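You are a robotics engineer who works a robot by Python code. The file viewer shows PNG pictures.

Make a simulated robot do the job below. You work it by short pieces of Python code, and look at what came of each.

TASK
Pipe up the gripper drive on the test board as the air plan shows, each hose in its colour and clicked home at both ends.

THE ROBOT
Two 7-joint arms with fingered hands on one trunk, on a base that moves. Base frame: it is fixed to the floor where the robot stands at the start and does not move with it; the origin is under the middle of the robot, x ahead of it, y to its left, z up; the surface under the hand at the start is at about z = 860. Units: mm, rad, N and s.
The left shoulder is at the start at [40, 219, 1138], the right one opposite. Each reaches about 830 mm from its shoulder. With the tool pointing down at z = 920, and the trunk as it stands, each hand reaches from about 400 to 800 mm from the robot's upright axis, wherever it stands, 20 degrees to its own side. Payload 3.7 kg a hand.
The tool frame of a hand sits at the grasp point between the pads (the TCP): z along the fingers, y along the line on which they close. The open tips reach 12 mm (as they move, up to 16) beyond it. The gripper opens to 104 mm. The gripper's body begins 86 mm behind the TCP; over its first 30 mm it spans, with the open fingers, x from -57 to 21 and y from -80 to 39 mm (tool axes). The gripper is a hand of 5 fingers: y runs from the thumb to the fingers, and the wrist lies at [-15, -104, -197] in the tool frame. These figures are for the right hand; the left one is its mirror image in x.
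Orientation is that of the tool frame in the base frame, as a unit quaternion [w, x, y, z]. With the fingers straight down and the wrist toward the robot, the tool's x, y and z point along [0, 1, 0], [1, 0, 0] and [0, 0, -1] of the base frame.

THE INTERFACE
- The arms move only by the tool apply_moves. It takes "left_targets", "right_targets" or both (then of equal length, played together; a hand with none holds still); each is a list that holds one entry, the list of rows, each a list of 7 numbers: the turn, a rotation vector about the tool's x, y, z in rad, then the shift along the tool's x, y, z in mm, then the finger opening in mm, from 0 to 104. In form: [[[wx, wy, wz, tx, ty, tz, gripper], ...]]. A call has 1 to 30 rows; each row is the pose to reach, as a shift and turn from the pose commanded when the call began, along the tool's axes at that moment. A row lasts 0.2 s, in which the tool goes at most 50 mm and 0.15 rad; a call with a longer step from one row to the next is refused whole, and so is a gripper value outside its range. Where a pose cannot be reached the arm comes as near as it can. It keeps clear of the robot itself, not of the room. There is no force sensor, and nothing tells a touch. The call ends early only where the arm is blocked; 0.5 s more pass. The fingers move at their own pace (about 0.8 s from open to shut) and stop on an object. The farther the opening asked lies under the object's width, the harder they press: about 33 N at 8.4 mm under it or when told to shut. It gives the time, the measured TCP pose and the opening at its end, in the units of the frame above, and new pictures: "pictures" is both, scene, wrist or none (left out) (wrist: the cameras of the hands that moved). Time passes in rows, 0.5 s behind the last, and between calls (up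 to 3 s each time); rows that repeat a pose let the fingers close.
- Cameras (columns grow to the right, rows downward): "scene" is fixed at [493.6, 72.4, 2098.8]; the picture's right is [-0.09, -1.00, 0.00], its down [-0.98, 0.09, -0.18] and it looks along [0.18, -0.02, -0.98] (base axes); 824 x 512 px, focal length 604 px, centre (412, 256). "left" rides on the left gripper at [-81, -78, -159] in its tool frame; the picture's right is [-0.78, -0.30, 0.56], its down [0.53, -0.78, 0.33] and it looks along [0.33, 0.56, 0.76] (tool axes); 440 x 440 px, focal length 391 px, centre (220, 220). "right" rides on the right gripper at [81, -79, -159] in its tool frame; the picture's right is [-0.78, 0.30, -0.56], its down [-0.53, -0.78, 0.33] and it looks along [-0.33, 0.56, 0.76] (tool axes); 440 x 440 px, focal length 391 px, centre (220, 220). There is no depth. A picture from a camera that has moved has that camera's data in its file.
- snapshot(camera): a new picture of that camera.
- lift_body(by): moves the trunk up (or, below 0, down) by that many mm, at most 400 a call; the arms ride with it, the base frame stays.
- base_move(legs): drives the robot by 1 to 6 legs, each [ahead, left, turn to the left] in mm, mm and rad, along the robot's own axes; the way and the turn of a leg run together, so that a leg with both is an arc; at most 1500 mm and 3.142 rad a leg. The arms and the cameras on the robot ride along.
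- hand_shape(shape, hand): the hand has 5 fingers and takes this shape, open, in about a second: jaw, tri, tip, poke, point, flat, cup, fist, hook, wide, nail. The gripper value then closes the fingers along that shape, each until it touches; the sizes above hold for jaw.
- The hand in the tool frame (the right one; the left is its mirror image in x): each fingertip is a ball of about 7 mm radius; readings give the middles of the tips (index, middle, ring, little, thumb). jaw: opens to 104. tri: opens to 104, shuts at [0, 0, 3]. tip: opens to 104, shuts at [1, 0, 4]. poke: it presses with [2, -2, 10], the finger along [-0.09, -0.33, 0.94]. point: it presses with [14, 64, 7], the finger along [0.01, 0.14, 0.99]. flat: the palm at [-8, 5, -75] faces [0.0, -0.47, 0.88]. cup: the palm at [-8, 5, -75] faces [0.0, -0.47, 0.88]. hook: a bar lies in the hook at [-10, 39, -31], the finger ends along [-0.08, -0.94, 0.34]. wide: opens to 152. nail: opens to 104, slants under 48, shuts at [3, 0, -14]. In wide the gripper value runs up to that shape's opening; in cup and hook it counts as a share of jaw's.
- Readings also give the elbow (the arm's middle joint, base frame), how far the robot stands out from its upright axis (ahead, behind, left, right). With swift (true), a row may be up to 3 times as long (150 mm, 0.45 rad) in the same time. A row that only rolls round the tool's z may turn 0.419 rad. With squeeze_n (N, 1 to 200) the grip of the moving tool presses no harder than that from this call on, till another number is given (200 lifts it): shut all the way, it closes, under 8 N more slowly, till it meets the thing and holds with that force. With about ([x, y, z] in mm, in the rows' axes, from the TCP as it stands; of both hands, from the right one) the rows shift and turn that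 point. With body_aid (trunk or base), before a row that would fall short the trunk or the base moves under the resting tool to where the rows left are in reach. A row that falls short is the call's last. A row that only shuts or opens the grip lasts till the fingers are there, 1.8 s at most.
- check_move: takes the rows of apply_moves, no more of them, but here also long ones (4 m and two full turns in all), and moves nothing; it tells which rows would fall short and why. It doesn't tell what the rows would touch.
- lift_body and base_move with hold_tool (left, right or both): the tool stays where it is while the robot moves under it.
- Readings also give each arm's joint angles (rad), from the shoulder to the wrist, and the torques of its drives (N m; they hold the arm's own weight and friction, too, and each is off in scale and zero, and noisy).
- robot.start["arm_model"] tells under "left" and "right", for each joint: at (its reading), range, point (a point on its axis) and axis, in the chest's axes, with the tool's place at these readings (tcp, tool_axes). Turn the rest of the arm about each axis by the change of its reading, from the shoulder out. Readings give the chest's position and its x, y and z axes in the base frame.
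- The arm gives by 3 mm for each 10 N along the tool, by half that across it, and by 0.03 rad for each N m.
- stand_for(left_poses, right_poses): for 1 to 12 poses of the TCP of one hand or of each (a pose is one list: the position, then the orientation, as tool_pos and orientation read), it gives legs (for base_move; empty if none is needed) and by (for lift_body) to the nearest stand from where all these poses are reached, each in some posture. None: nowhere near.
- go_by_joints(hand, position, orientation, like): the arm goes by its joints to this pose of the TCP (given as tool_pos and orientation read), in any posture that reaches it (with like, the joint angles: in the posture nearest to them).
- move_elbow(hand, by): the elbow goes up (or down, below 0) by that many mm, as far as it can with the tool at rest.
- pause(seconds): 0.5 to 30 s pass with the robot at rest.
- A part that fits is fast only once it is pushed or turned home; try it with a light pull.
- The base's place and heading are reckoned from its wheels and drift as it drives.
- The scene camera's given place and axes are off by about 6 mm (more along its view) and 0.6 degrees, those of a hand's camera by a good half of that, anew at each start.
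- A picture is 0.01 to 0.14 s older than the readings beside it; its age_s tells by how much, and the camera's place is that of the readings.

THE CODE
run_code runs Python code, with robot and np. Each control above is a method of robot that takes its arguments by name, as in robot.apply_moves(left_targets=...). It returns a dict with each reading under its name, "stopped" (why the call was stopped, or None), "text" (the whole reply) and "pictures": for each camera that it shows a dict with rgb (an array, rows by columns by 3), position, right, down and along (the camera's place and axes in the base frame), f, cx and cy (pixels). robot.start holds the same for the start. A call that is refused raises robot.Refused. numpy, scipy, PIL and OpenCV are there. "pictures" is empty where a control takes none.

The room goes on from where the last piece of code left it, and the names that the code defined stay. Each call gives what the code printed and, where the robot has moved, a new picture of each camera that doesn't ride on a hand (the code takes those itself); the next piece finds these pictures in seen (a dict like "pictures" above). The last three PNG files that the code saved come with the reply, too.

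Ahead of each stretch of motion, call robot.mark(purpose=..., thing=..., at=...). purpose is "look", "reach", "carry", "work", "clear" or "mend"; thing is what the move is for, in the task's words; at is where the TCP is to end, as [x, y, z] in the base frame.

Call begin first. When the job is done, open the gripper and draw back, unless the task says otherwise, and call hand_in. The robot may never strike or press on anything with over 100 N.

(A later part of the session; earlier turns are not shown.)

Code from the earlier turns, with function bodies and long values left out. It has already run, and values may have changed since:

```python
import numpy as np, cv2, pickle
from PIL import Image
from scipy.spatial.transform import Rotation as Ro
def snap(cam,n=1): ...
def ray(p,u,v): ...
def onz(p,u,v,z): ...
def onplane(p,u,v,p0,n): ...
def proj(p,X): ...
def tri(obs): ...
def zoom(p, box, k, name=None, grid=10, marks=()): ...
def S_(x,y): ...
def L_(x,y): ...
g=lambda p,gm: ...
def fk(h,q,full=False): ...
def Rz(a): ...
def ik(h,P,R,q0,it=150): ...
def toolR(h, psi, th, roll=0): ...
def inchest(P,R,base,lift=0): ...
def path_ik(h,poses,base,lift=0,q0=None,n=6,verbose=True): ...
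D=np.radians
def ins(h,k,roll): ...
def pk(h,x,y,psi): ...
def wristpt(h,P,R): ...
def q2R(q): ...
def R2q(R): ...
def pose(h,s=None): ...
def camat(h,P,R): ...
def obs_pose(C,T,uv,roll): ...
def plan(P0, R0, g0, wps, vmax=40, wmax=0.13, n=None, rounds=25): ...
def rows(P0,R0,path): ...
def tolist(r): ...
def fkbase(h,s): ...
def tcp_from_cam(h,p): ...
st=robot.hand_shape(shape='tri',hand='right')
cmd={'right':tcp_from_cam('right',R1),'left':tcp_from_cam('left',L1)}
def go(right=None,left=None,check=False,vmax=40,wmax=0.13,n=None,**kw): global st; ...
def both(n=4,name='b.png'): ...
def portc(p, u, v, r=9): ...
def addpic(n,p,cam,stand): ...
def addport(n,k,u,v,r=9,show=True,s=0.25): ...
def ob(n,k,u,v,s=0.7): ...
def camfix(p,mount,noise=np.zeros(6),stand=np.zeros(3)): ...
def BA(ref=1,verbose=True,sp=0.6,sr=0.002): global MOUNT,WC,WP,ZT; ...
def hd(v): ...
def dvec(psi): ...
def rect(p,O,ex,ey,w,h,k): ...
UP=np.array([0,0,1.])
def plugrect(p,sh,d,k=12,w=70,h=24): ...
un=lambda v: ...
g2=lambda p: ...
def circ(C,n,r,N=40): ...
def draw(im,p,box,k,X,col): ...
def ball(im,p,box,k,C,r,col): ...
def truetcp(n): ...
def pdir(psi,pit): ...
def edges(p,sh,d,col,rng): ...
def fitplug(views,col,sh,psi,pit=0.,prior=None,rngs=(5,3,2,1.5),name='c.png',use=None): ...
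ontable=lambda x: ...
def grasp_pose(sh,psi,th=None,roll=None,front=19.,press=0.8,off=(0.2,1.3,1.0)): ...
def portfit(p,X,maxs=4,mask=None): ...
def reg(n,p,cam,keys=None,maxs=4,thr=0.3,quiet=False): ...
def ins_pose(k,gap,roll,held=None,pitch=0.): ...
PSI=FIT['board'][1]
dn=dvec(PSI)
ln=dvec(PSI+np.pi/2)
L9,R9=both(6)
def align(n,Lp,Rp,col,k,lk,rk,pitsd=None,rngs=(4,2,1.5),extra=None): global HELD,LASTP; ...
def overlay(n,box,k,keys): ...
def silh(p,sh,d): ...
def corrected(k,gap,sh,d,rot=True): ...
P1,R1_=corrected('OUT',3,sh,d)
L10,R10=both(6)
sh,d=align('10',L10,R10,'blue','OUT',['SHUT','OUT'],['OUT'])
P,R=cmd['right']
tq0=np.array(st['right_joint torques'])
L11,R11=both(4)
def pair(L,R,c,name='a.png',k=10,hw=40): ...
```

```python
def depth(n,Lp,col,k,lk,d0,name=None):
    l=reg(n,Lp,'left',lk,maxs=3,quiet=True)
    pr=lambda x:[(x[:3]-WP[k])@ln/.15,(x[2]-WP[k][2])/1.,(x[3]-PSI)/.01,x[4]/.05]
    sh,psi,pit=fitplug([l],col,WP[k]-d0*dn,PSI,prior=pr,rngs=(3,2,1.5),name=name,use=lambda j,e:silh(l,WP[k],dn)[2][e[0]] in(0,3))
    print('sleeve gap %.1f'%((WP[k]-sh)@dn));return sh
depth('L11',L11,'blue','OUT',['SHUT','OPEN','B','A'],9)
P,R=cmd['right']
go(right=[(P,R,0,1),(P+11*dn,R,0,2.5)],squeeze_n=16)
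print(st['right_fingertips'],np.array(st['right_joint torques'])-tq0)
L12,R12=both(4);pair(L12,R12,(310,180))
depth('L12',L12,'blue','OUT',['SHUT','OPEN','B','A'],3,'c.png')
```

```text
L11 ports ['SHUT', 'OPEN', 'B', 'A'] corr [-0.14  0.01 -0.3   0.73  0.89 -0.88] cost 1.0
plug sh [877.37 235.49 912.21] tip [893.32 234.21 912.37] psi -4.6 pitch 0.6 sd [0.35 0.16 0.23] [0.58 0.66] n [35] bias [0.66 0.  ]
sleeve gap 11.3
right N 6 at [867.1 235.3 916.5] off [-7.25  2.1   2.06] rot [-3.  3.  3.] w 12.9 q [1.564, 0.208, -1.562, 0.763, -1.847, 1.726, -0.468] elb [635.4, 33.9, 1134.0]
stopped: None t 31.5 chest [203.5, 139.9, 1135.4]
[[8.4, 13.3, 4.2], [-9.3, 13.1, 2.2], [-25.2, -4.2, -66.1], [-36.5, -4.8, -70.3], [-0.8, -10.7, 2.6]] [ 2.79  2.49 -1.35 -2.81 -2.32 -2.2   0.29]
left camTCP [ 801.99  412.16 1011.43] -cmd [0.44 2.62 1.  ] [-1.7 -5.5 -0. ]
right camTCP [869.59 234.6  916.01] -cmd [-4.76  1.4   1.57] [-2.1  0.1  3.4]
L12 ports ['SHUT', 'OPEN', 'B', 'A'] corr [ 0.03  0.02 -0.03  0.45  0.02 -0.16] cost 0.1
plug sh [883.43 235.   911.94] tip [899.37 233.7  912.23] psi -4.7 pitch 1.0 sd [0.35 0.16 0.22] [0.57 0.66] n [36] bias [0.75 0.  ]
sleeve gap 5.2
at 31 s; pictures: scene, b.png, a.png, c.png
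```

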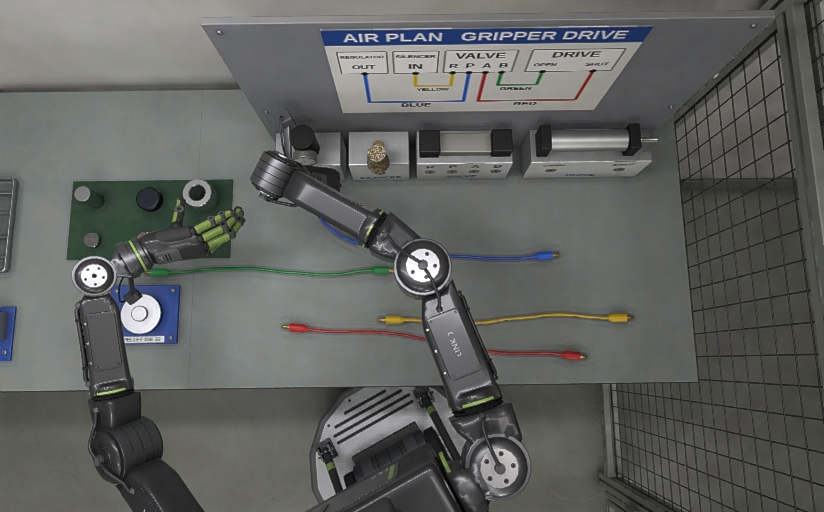

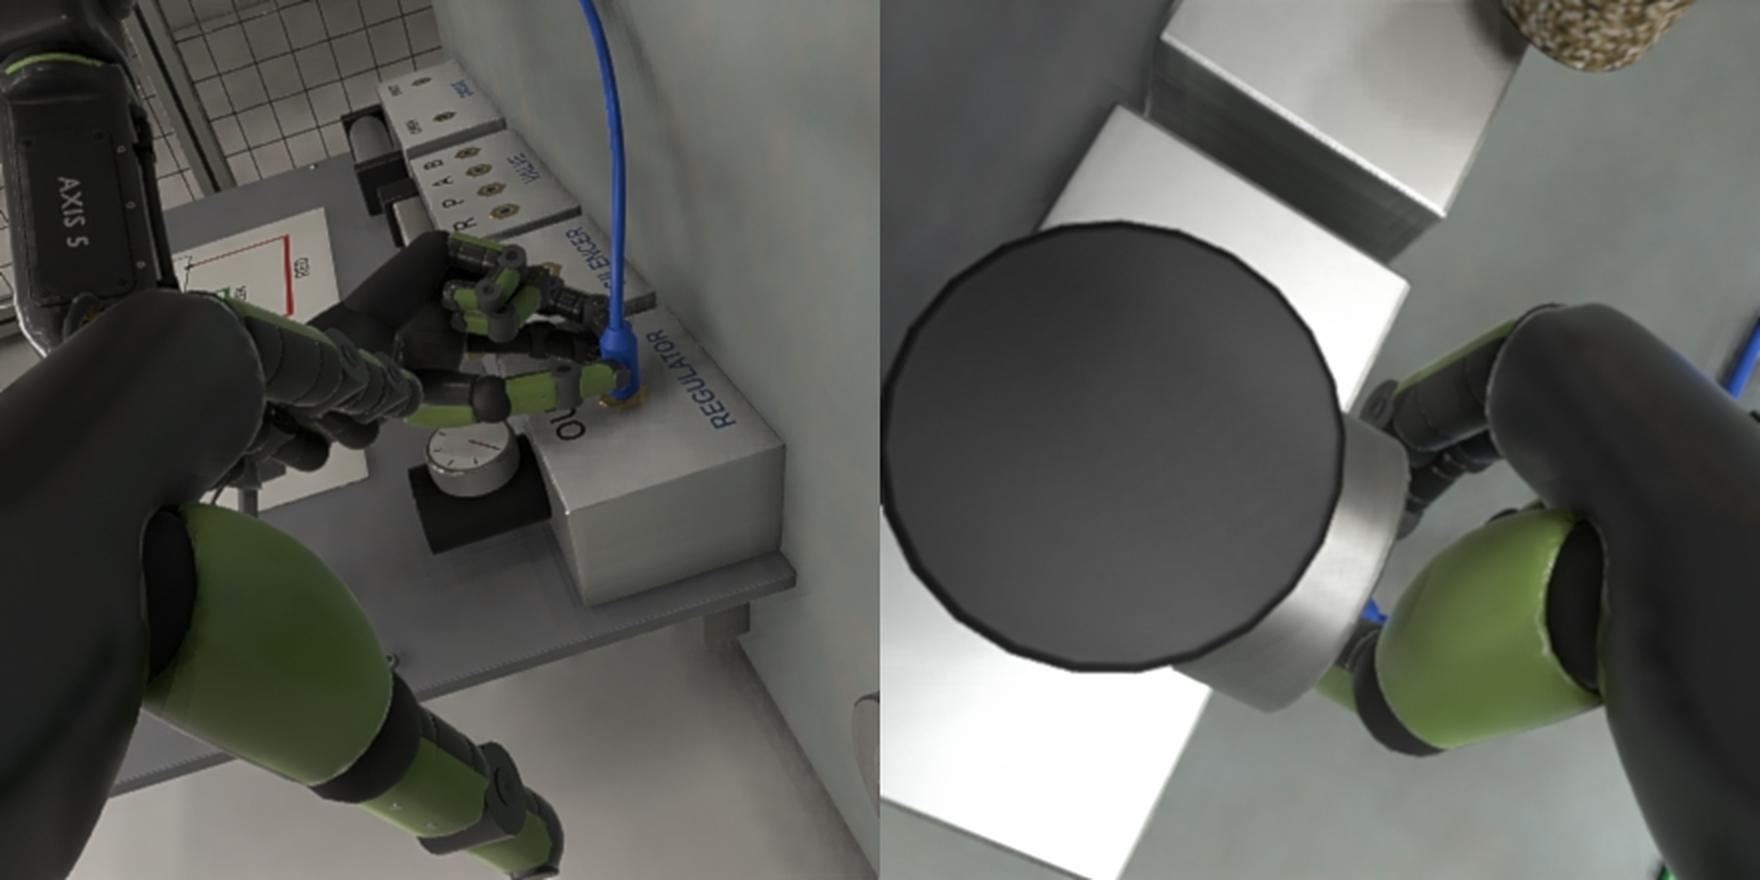

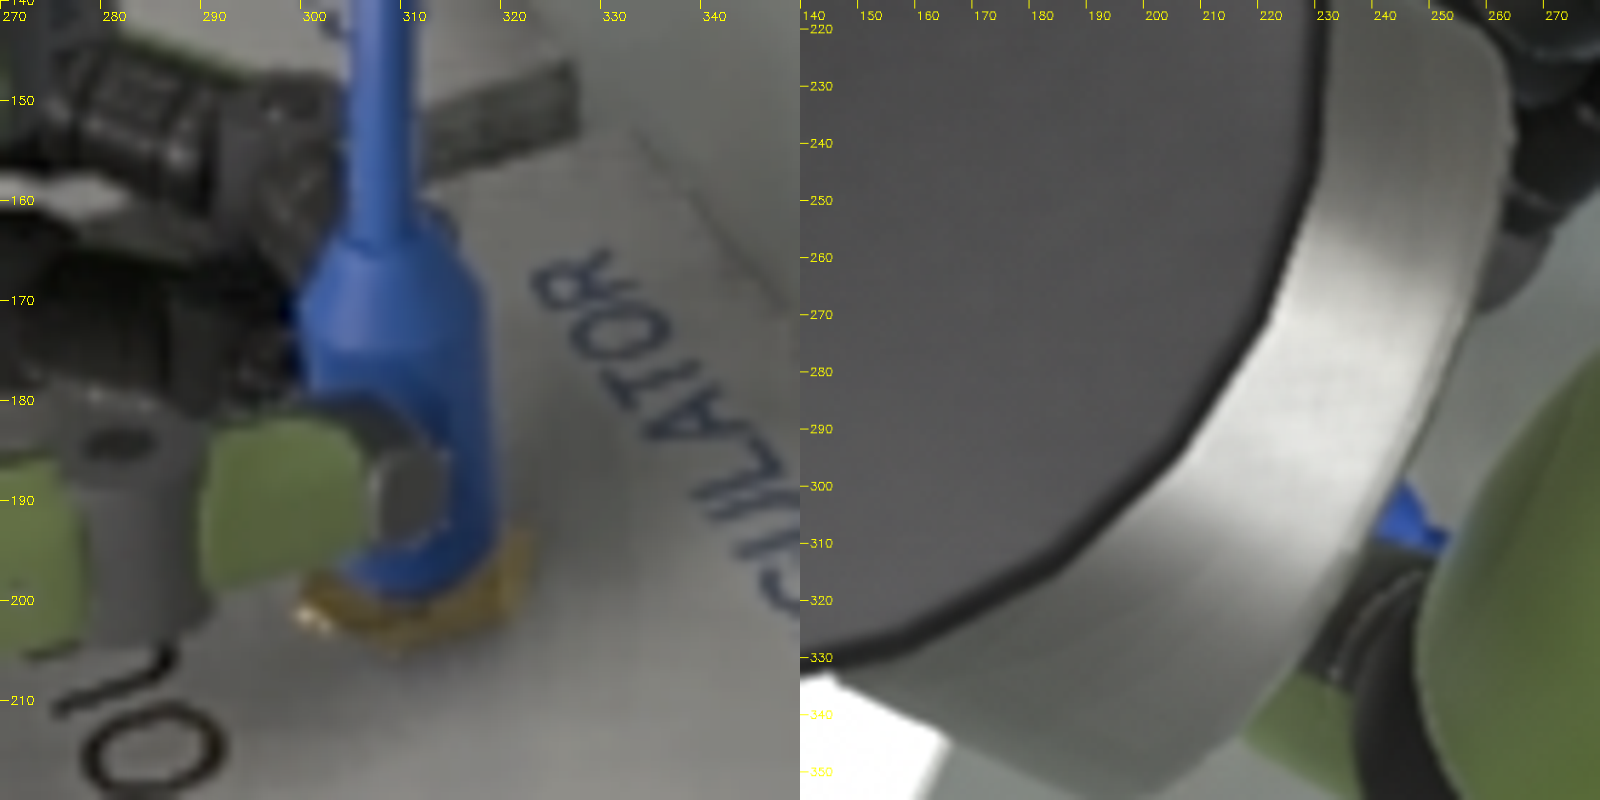

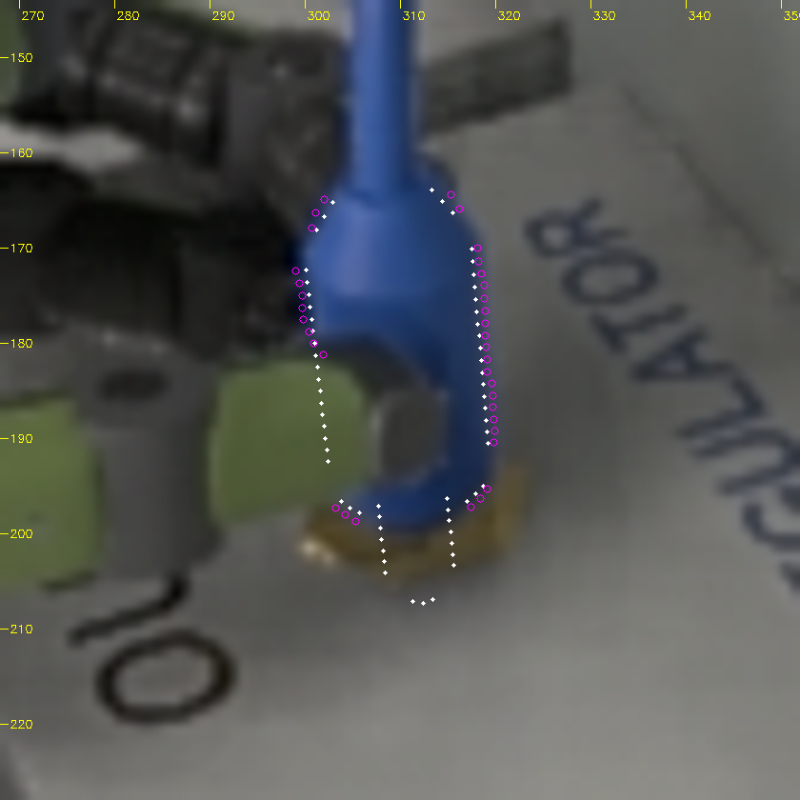

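```python
P,R=cmd['right']
go(right=[(P+7*dn,R,0,2)],squeeze_n=20)
print(st['right_fingertips'],np.array(st['right_joint torques'])-tq0)
L13,R13=both(4);pair(L13,R13,(310,180))
depth('L13',L13,'blue','OUT',['SHUT','OPEN','B','A'],1,'c.png')
```

```text
right N 6 at [874.9 234.  915.9] off [-6.43  1.37  1.46] rot [-5.  6. -1.] w 12.7 q [1.564, 0.187, -1.564, 0.698, -1.847, 1.717, -0.506] elb [632.5, 42.2, 1134.3]
stopped: None t 33.1 chest [203.1, 140.0, 1135.4]
[[8.0, 12.9, 3.4], [-10.4, 12.7, 3.2], [-25.2, -4.2, -66.1], [-36.5, -4.8, -70.3], [-2.7, -11.3, 0.8]] [ 2.81  3.3  -2.09 -3.24 -2.78 -2.49  0.34]
left camTCP [ 801.93  412.6  1011.35] -cmd [0.38 3.06 0.92] [-2.  -5.4  0.3]
right camTCP [875.33 233.76 915.81] -cmd [-6.    1.13  1.37] [-2.6  2.   2.3]
L13 ports ['SHUT', 'OPEN', 'B', 'A'] corr [ 0.02  0.03 -0.06  0.06  0.14 -0.19] cost 0.2
plug sh [887.65 234.65 911.92] tip [903.59 233.34 912.36] psi -4.7 pitch 1.6 sd [0.36 0.16 0.23] [0.56 0.65] n [37] bias [0.71 0.  ]
sleeve gap 1.0
at 33 s; pictures: scene, b.png, a.png, c.png
```

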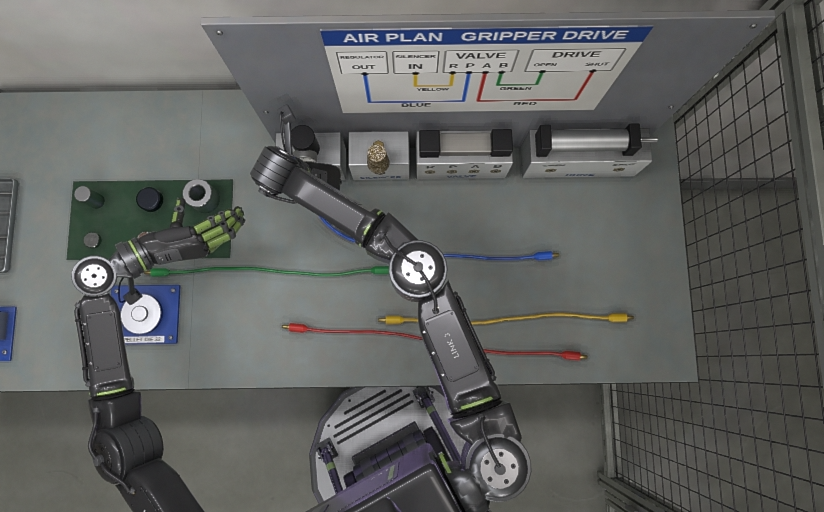

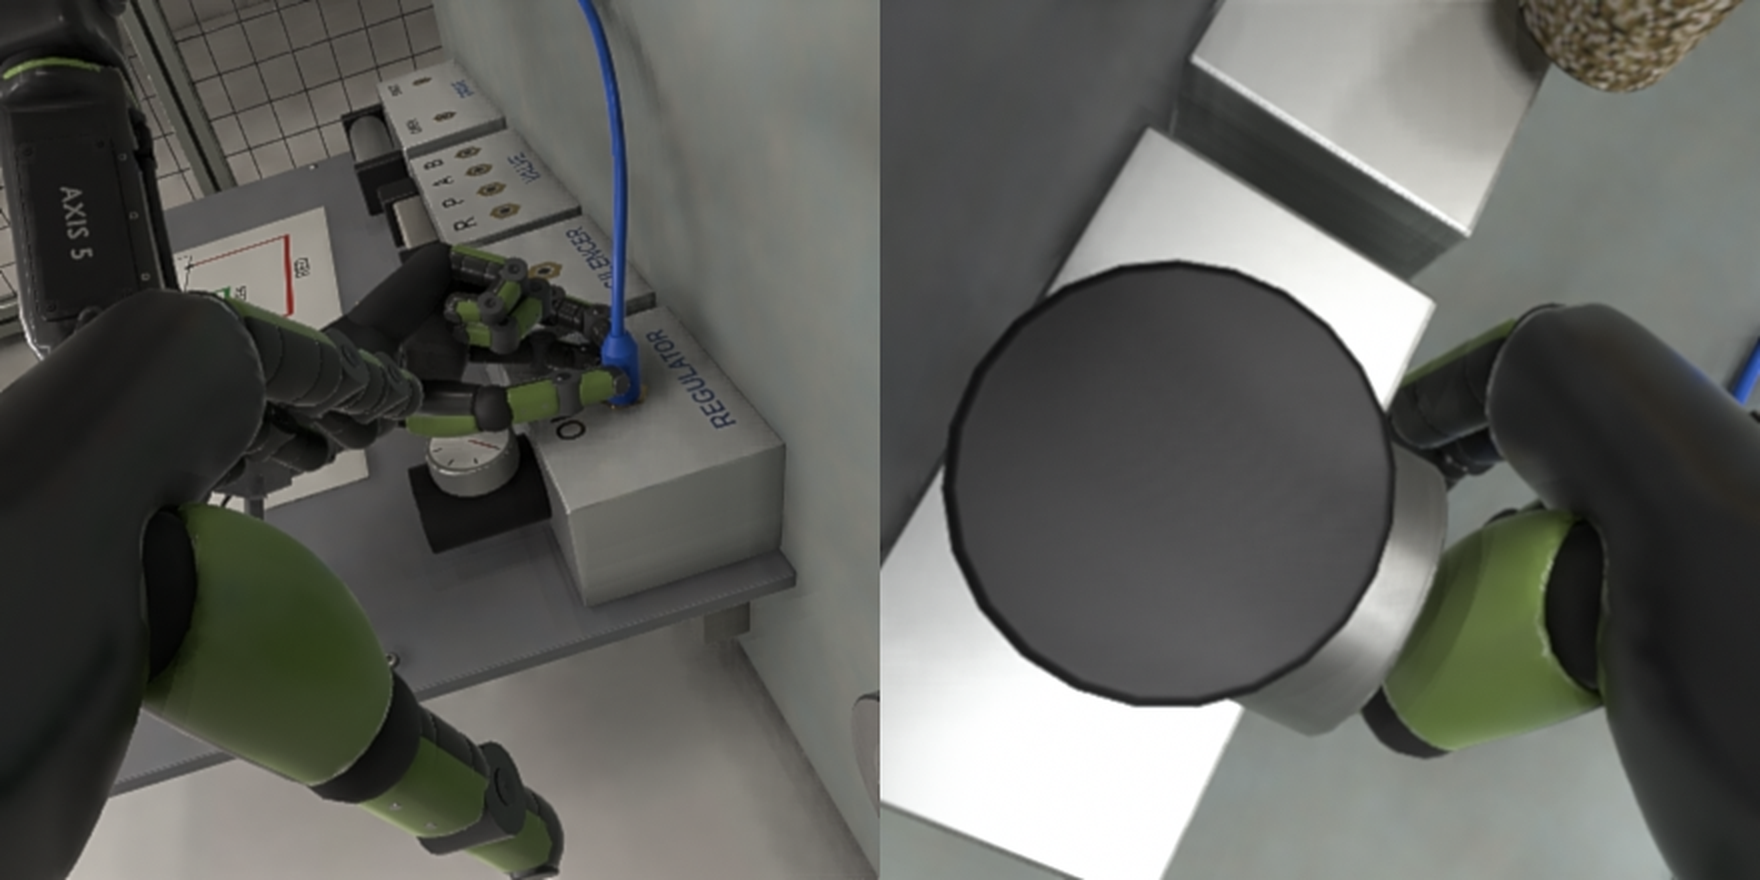

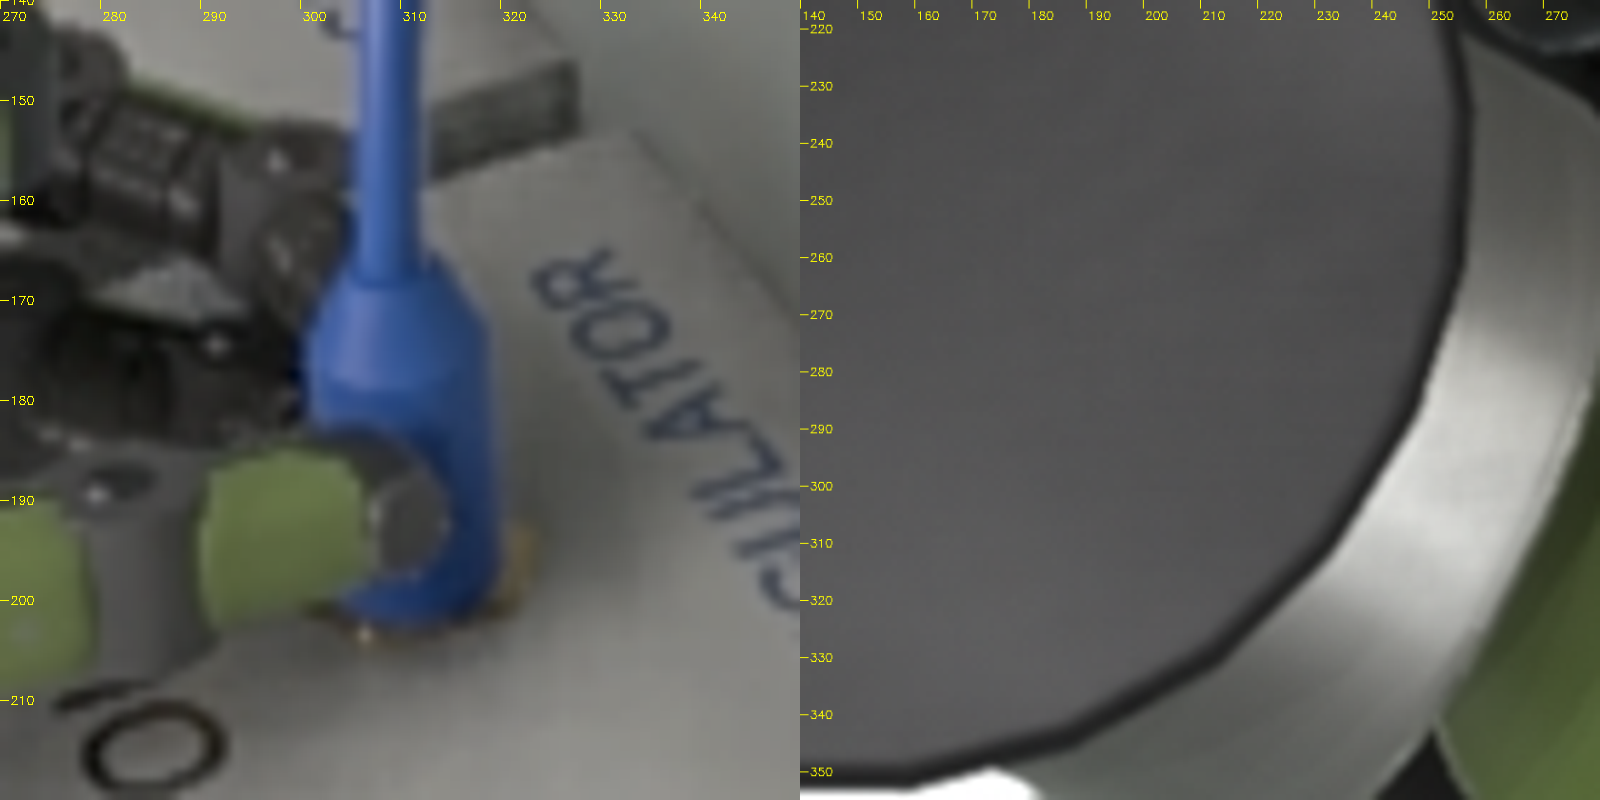

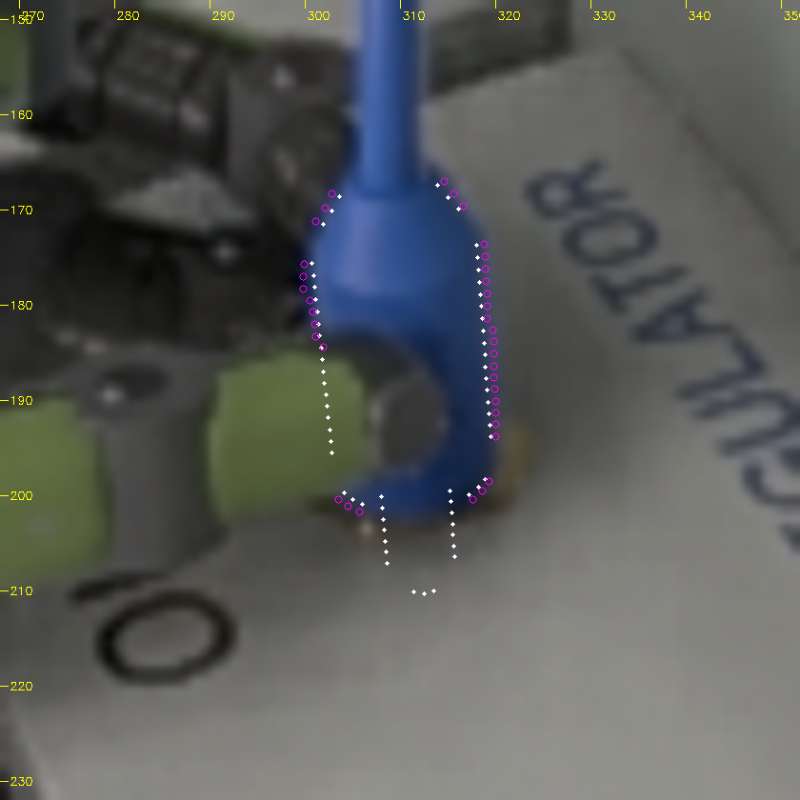

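```python
P,R=cmd['right']
go(right=[(P+3*dn,R,0,1.5)])
print(st['right_fingertips'],np.array(st['right_joint torques'])-tq0)
L14,R14=both(4);pair(L14,R14,(310,180))
depth('L14',L14,'blue','OUT',['SHUT','OPEN','B','A'],1,'c.png')
```

```text
right N 4 at [875.2 234.1 916. ] off [-9.12  1.71  1.56] rot [-6. 10. -0.] w 12.7 q [1.564, 0.173, -1.566, 0.67, -1.847, 1.716, -0.522] elb [632.7, 47.0, 1135.2]
stopped: None t 34.1 chest [204.1, 140.6, 1135.1]
[[8.0, 12.9, 3.4], [-10.4, 12.7, 3.2], [-25.2, -4.2, -66.1], [-36.5, -4.8, -70.3], [-2.7, -11.3, 0.8]] [ 3.98  4.8  -2.28 -3.47 -3.31 -3.45  0.44]
left camTCP [ 801.48  412.25 1011.6 ] -cmd [-0.07  2.71  1.17] [-2.  -5.8 -0.1]
right camTCP [874.6  234.24 916.8 ] -cmd [-9.71  1.86  2.36] [-3.8  7.4  2.2]
L14 ports ['SHUT', 'OPEN', 'B', 'A'] corr [-0.    0.02 -0.06  0.31  0.14 -0.38] cost 0.1
plug sh [887.52 234.66 912.09] tip [903.46 233.34 912.51] psi -4.7 pitch 1.5 sd [0.37 0.16 0.23] [0.57 0.67] n [37] bias [0.76 0.  ]
sleeve gap 1.1
at 34 s; pictures: scene, b.png, a.png, c.png
```

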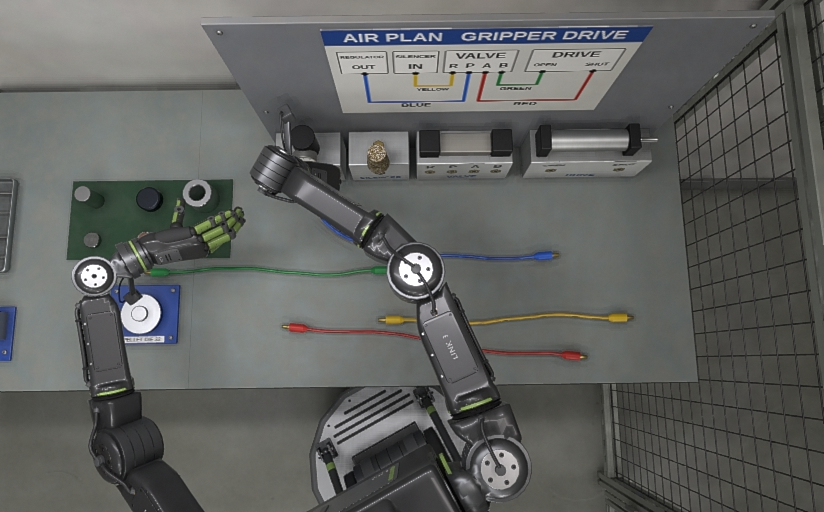

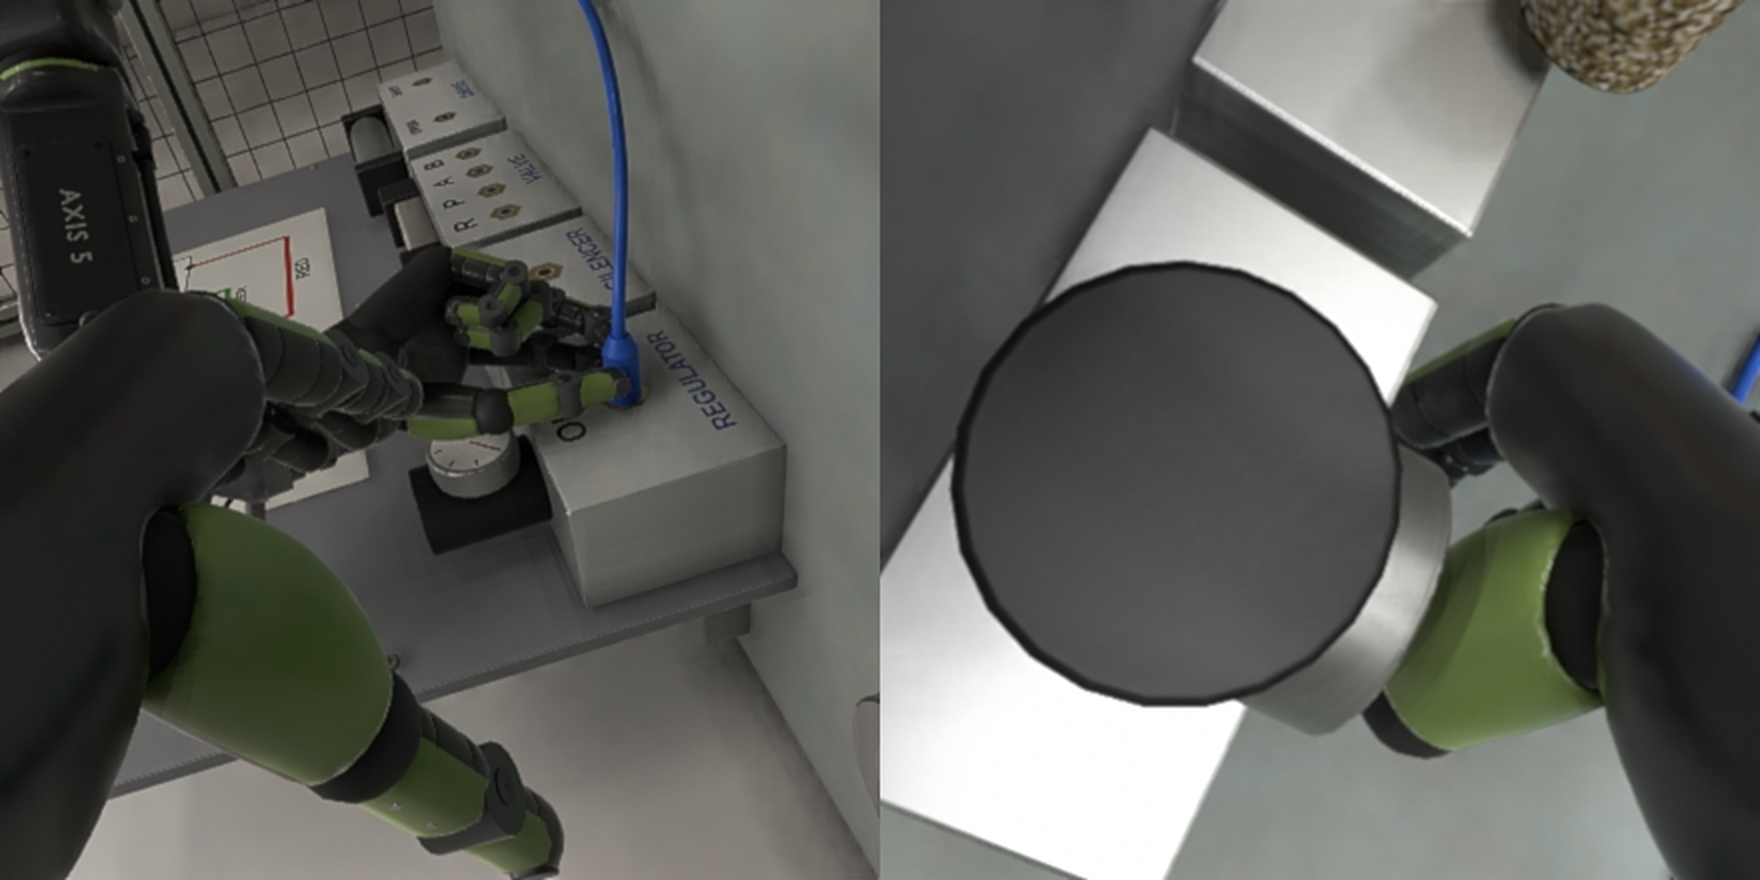

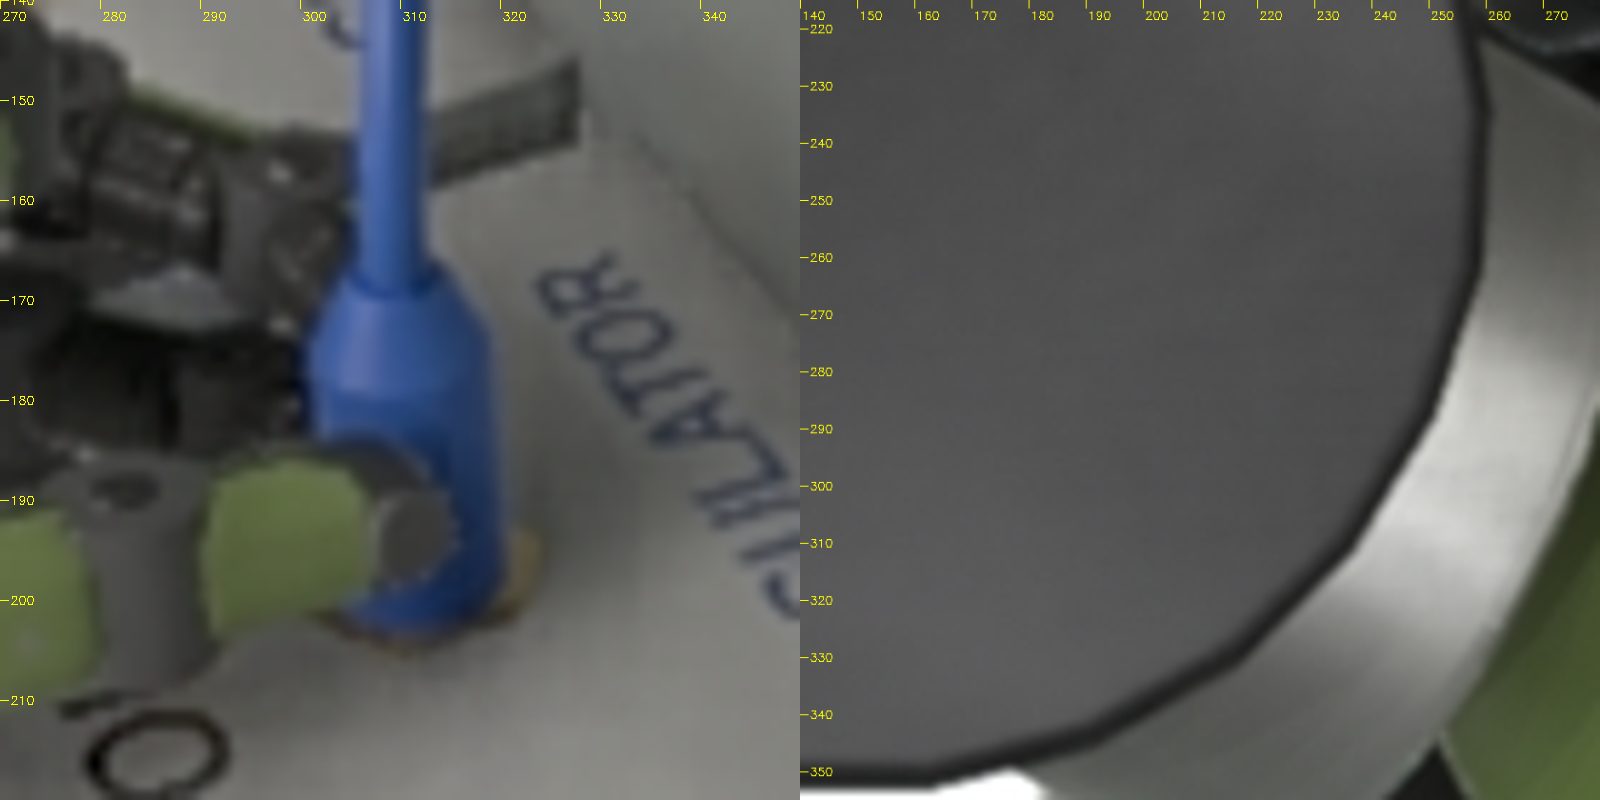

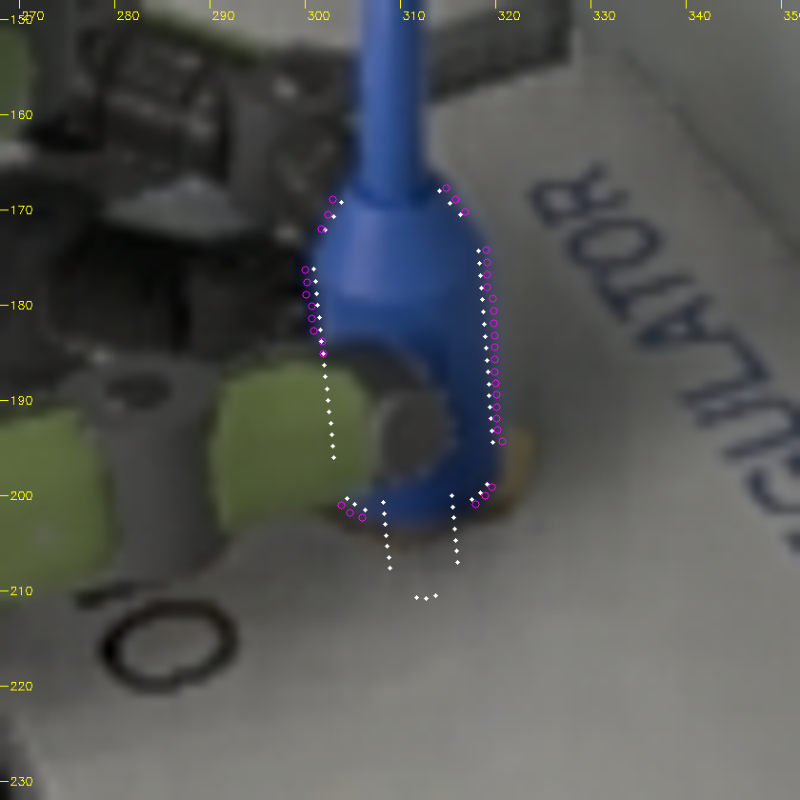

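```python
P,R=cmd['right']
go(right=[(P-11.5*dn,R,0,4)])
print(st['right_fingertips'],np.array(st['right_joint torques'])-tq0)
L15,R15=both(4)
depth('L15',L15,'blue','OUT',['SHUT','OPEN','B','A'],1)
P,R=cmd['right']
go(right=[(P-6.5*dn,R,0,2.5)])
print(st['right_fingertips'],np.array(st['right_joint torques'])-tq0)
L16,R16=both(4)
depth('L16',L16,'blue','OUT',['SHUT','OPEN','B','A'],1)
Image.fromarray(np.hstack([zoom(g(p,.75),(280,150,340,215),10) for p in (L14,L15,L16)])).save('a.png')
```

```text
right N 5 at [871.9 233.8 916.3] off [-0.95  0.47  1.86] rot [-1. -5.  3.] w 12.3 q [1.566, 0.216, -1.564, 0.775, -1.85, 1.721, -0.461] elb [633.9, 34.7, 1133.8]
stopped: None t 35.4 chest [208.1, 142.0, 1135.3]
[[8.7, 11.1, 2.6], [-9.2, 12.2, 3.4], [-25.2, -4.2, -66.1], [-36.5, -4.8, -70.3], [-2.3, -10.8, 2.4]] [-0.64  0.77 -1.36 -0.49 -0.08  0.33  0.04]
left camTCP [ 802.8   412.31 1009.86] -cmd [ 1.25  2.77 -0.57] [ 1.3 -3.7  1.4]
right camTCP [871.71 233.17 917.46] -cmd [-1.15 -0.16  3.02] [-1.1 -8.6  2. ]
L15 ports ['SHUT', 'OPEN', 'B', 'A'] corr [ 0.11  0.04  0.23 -2.71 -0.51  0.27] cost 1.3
plug sh [887.03 234.7  912.33] tip [902.97 233.38 912.86] psi -4.7 pitch 1.9 sd [0.42 0.16 0.26] [0.57 0.74] n [36] bias [0.75 0.  ]
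sleeve gap 1.6
right N 5 at [868.9 234.5 916.4] off [2.52 0.64 1.96] rot [  0. -13.   0.] w 12.2 q [1.567, 0.234, -1.562, 0.819, -1.854, 1.726, -0.431] elb [635.3, 28.7, 1136.4]
stopped: None t 36.4 chest [210.4, 141.5, 1135.8]
[[7.4, 11.9, 3.3], [-9.2, 12.2, 3.4], [-25.2, -4.2, -66.1], [-36.5, -4.8, -70.3], [-1.2, -11.3, 1.8]] [-2.97 -1.68 -0.93  1.05  1.82  1.74 -0.23]
left camTCP [ 804.71  410.93 1009.79] -cmd [ 3.15  1.39 -0.64] [ 0.9 -4.3 -0.7]
right camTCP [870.76 233.66 917.63] -cmd [ 4.38 -0.2   3.18] [  0.3 -15.3  -2.5]
L16 ports ['SHUT', 'OPEN', 'B', 'A'] corr [ 0.05  0.02  0.1  -1.7  -0.17  0.32] cost 0.6
plug sh [887.17 234.69 912.14] tip [903.12 233.39 912.58] psi -4.7 pitch 1.6 sd [0.36 0.16 0.24] [0.57 0.72] n [37] bias [0.65 0.  ]
sleeve gap 1.5
at 36 s; pictures: scene, b.png, a.png
```

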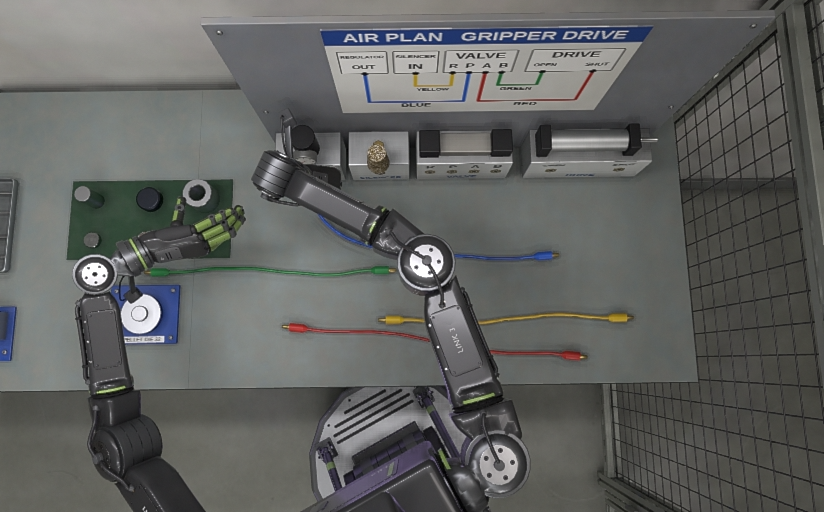

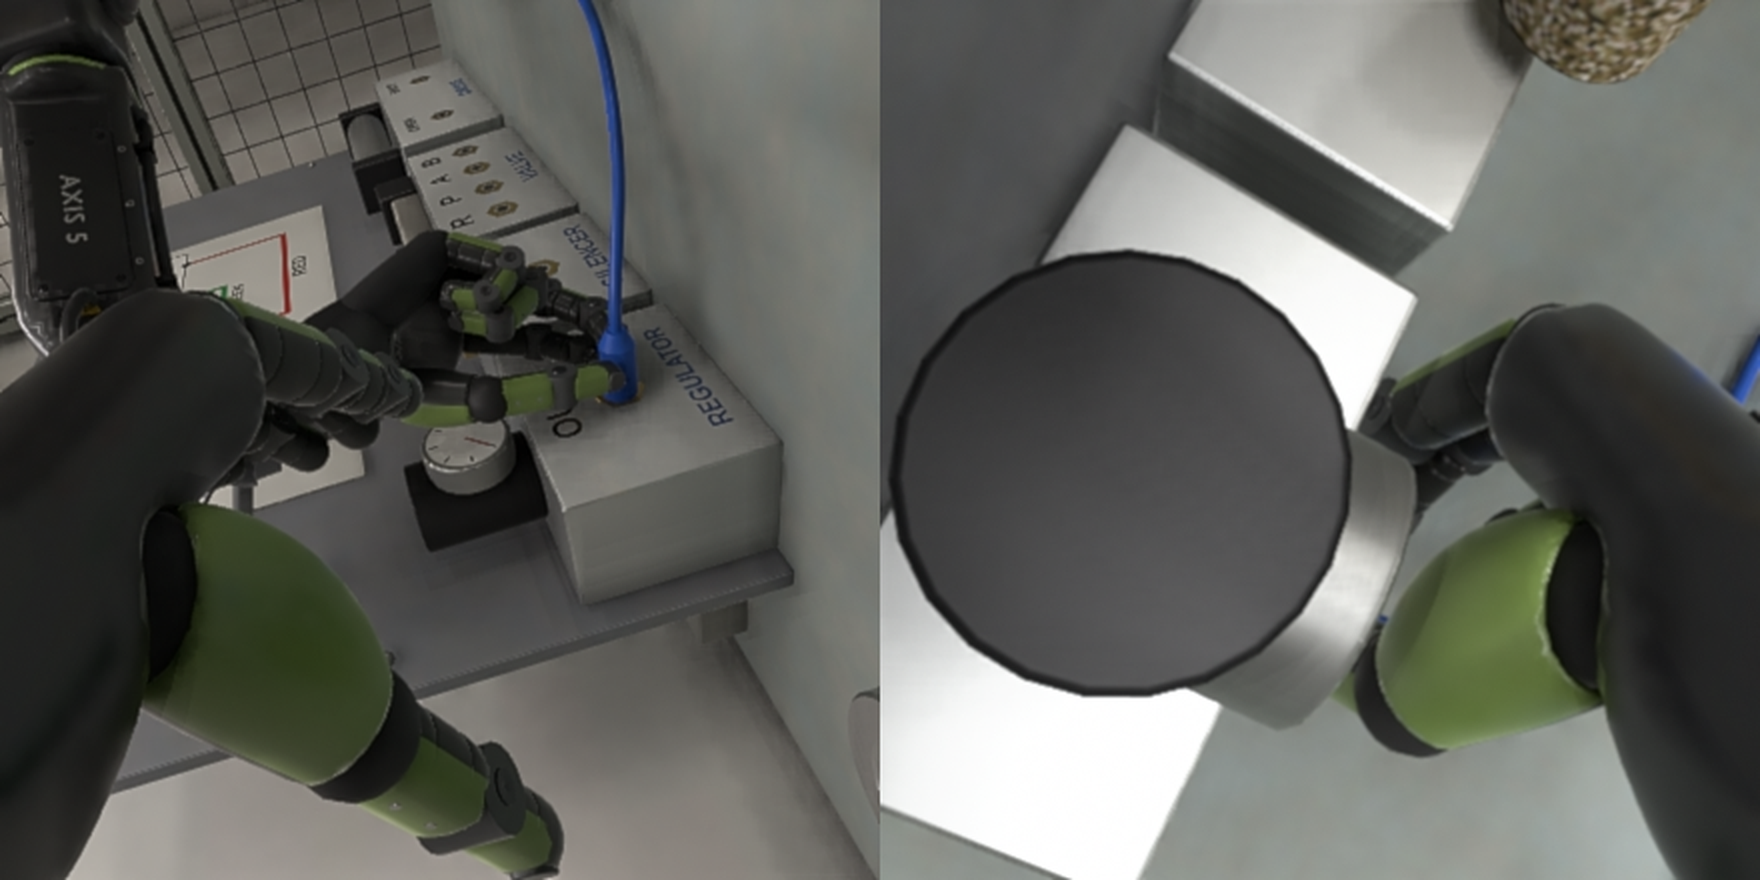

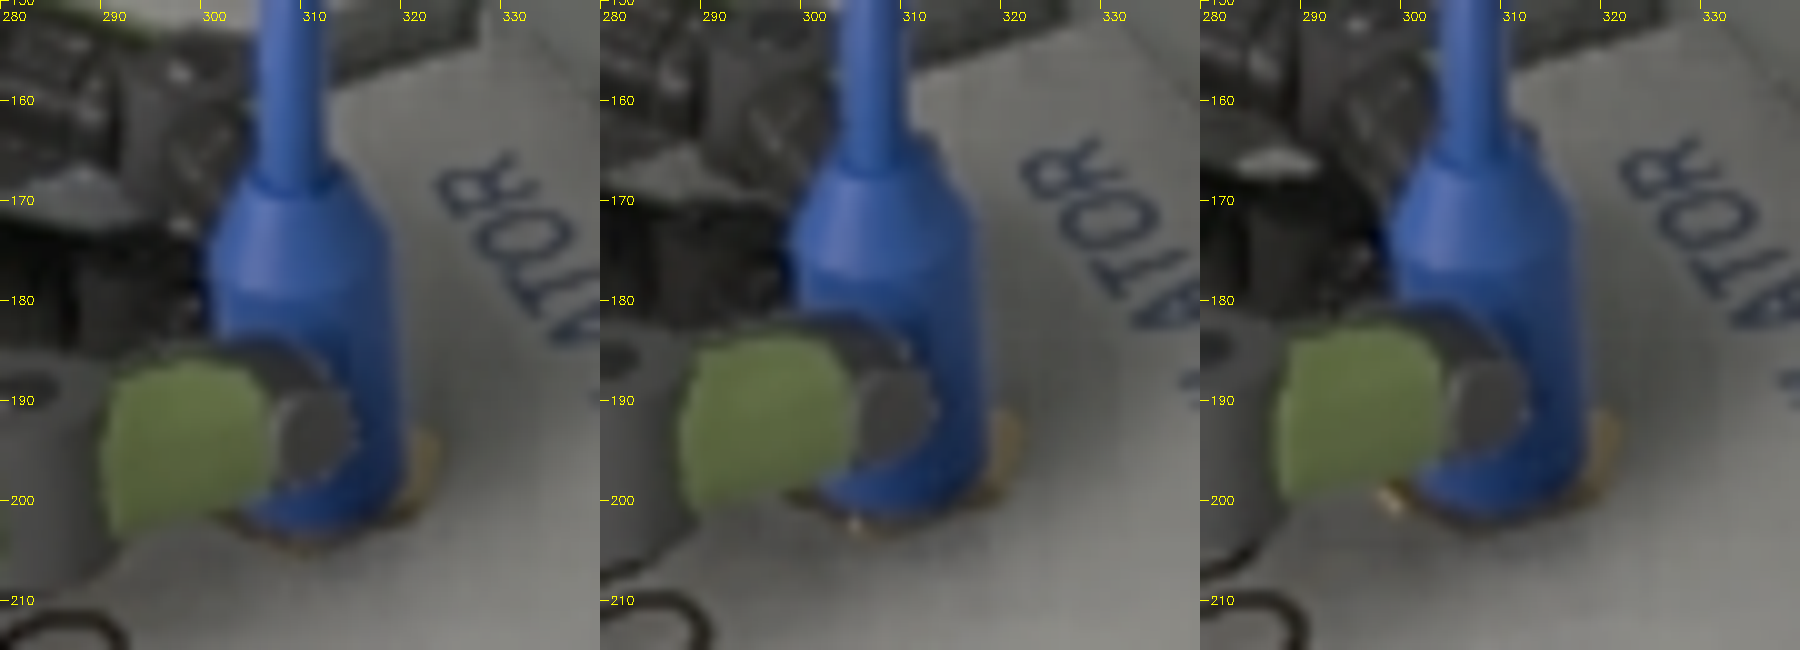

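```python
P,R=cmd['right']
Pn=P-2.0*dn+R@np.array([0.3,0,2.0])-1.2*UP
go(right=[(P+3*dn,R,22,2),(Pn,R,22,3)])
print(st['right_fingertips'])
L17,R17=both(4)
depth('L17',L17,'blue','OUT',['SHUT','OPEN','B','A'],1)
go(right=[(Pn,R,0)],n=2,squeeze_n=20)
print(st['right_fingertips'])
L18,R18=both(4)
Image.fromarray(np.hstack([zoom(g(p,.75),(280,150,340,215),10) for p in (L17,L18)])).save('a.png')
```

```text
right N 5 at [862.9 236.5 911.6] off [-2.19  1.82  0.13] rot [-1. -3.  4.] w 23.1 q [1.559, 0.236, -1.562, 0.836, -1.848, 1.73, -0.417] elb [637.3, 27.0, 1132.5]
stopped: None t 37.9 chest [207.5, 142.0, 1135.7]
[[7.9, 17.7, 3.6], [-9.0, 17.9, 3.1], [-25.3, -6.3, -60.9], [-36.9, -7.9, -66.5], [-1.1, -17.8, 1.8]]
left camTCP [ 804.23  412.24 1009.81] -cmd [ 2.68  2.7  -0.62] [ 1.6 -3.7 -0.6]
right camTCP [864.99 234.46 912.65] -cmd [-0.11 -0.22  1.18] [-1.7 -6.9  1.9]
L17 ports ['SHUT', 'OPEN', 'B', 'A'] corr [-0.12 -0.08  0.29 -3.29 -0.41 -0.65] cost 1.9
plug sh [887.86 234.64 910.96] tip [903.81 233.35 910.98] psi -4.6 pitch 0.1 sd [0.5  0.16 0.34] [0.58 0.86] n [34] bias [0.37 0.  ]
sleeve gap 0.8
right N 2 at [863.1 236.6 911.9] off [-1.99  1.92  0.43] rot [-1. -3.  4.] w 11.6 q [1.559, 0.234, -1.562, 0.834, -1.847, 1.731, -0.417] elb [637.3, 27.0, 1132.5]
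stopped: None t 39.2 chest [207.6, 142.0, 1135.7]
[[9.3, 13.1, 3.6], [-9.4, 12.3, 3.4], [-24.6, -7.8, -62.4], [-35.9, -7.0, -67.5], [0.4, -12.4, 2.3]]
left camTCP [ 804.26  412.48 1009.61] -cmd [ 2.71  2.93 -0.82] [ 1.6 -3.6 -0.4]
right camTCP [865.19 234.63 912.95] -cmd [ 0.09 -0.05  1.48] [-2.2 -6.9  0.7]
at 39 s; pictures: scene, b.png, a.png
```

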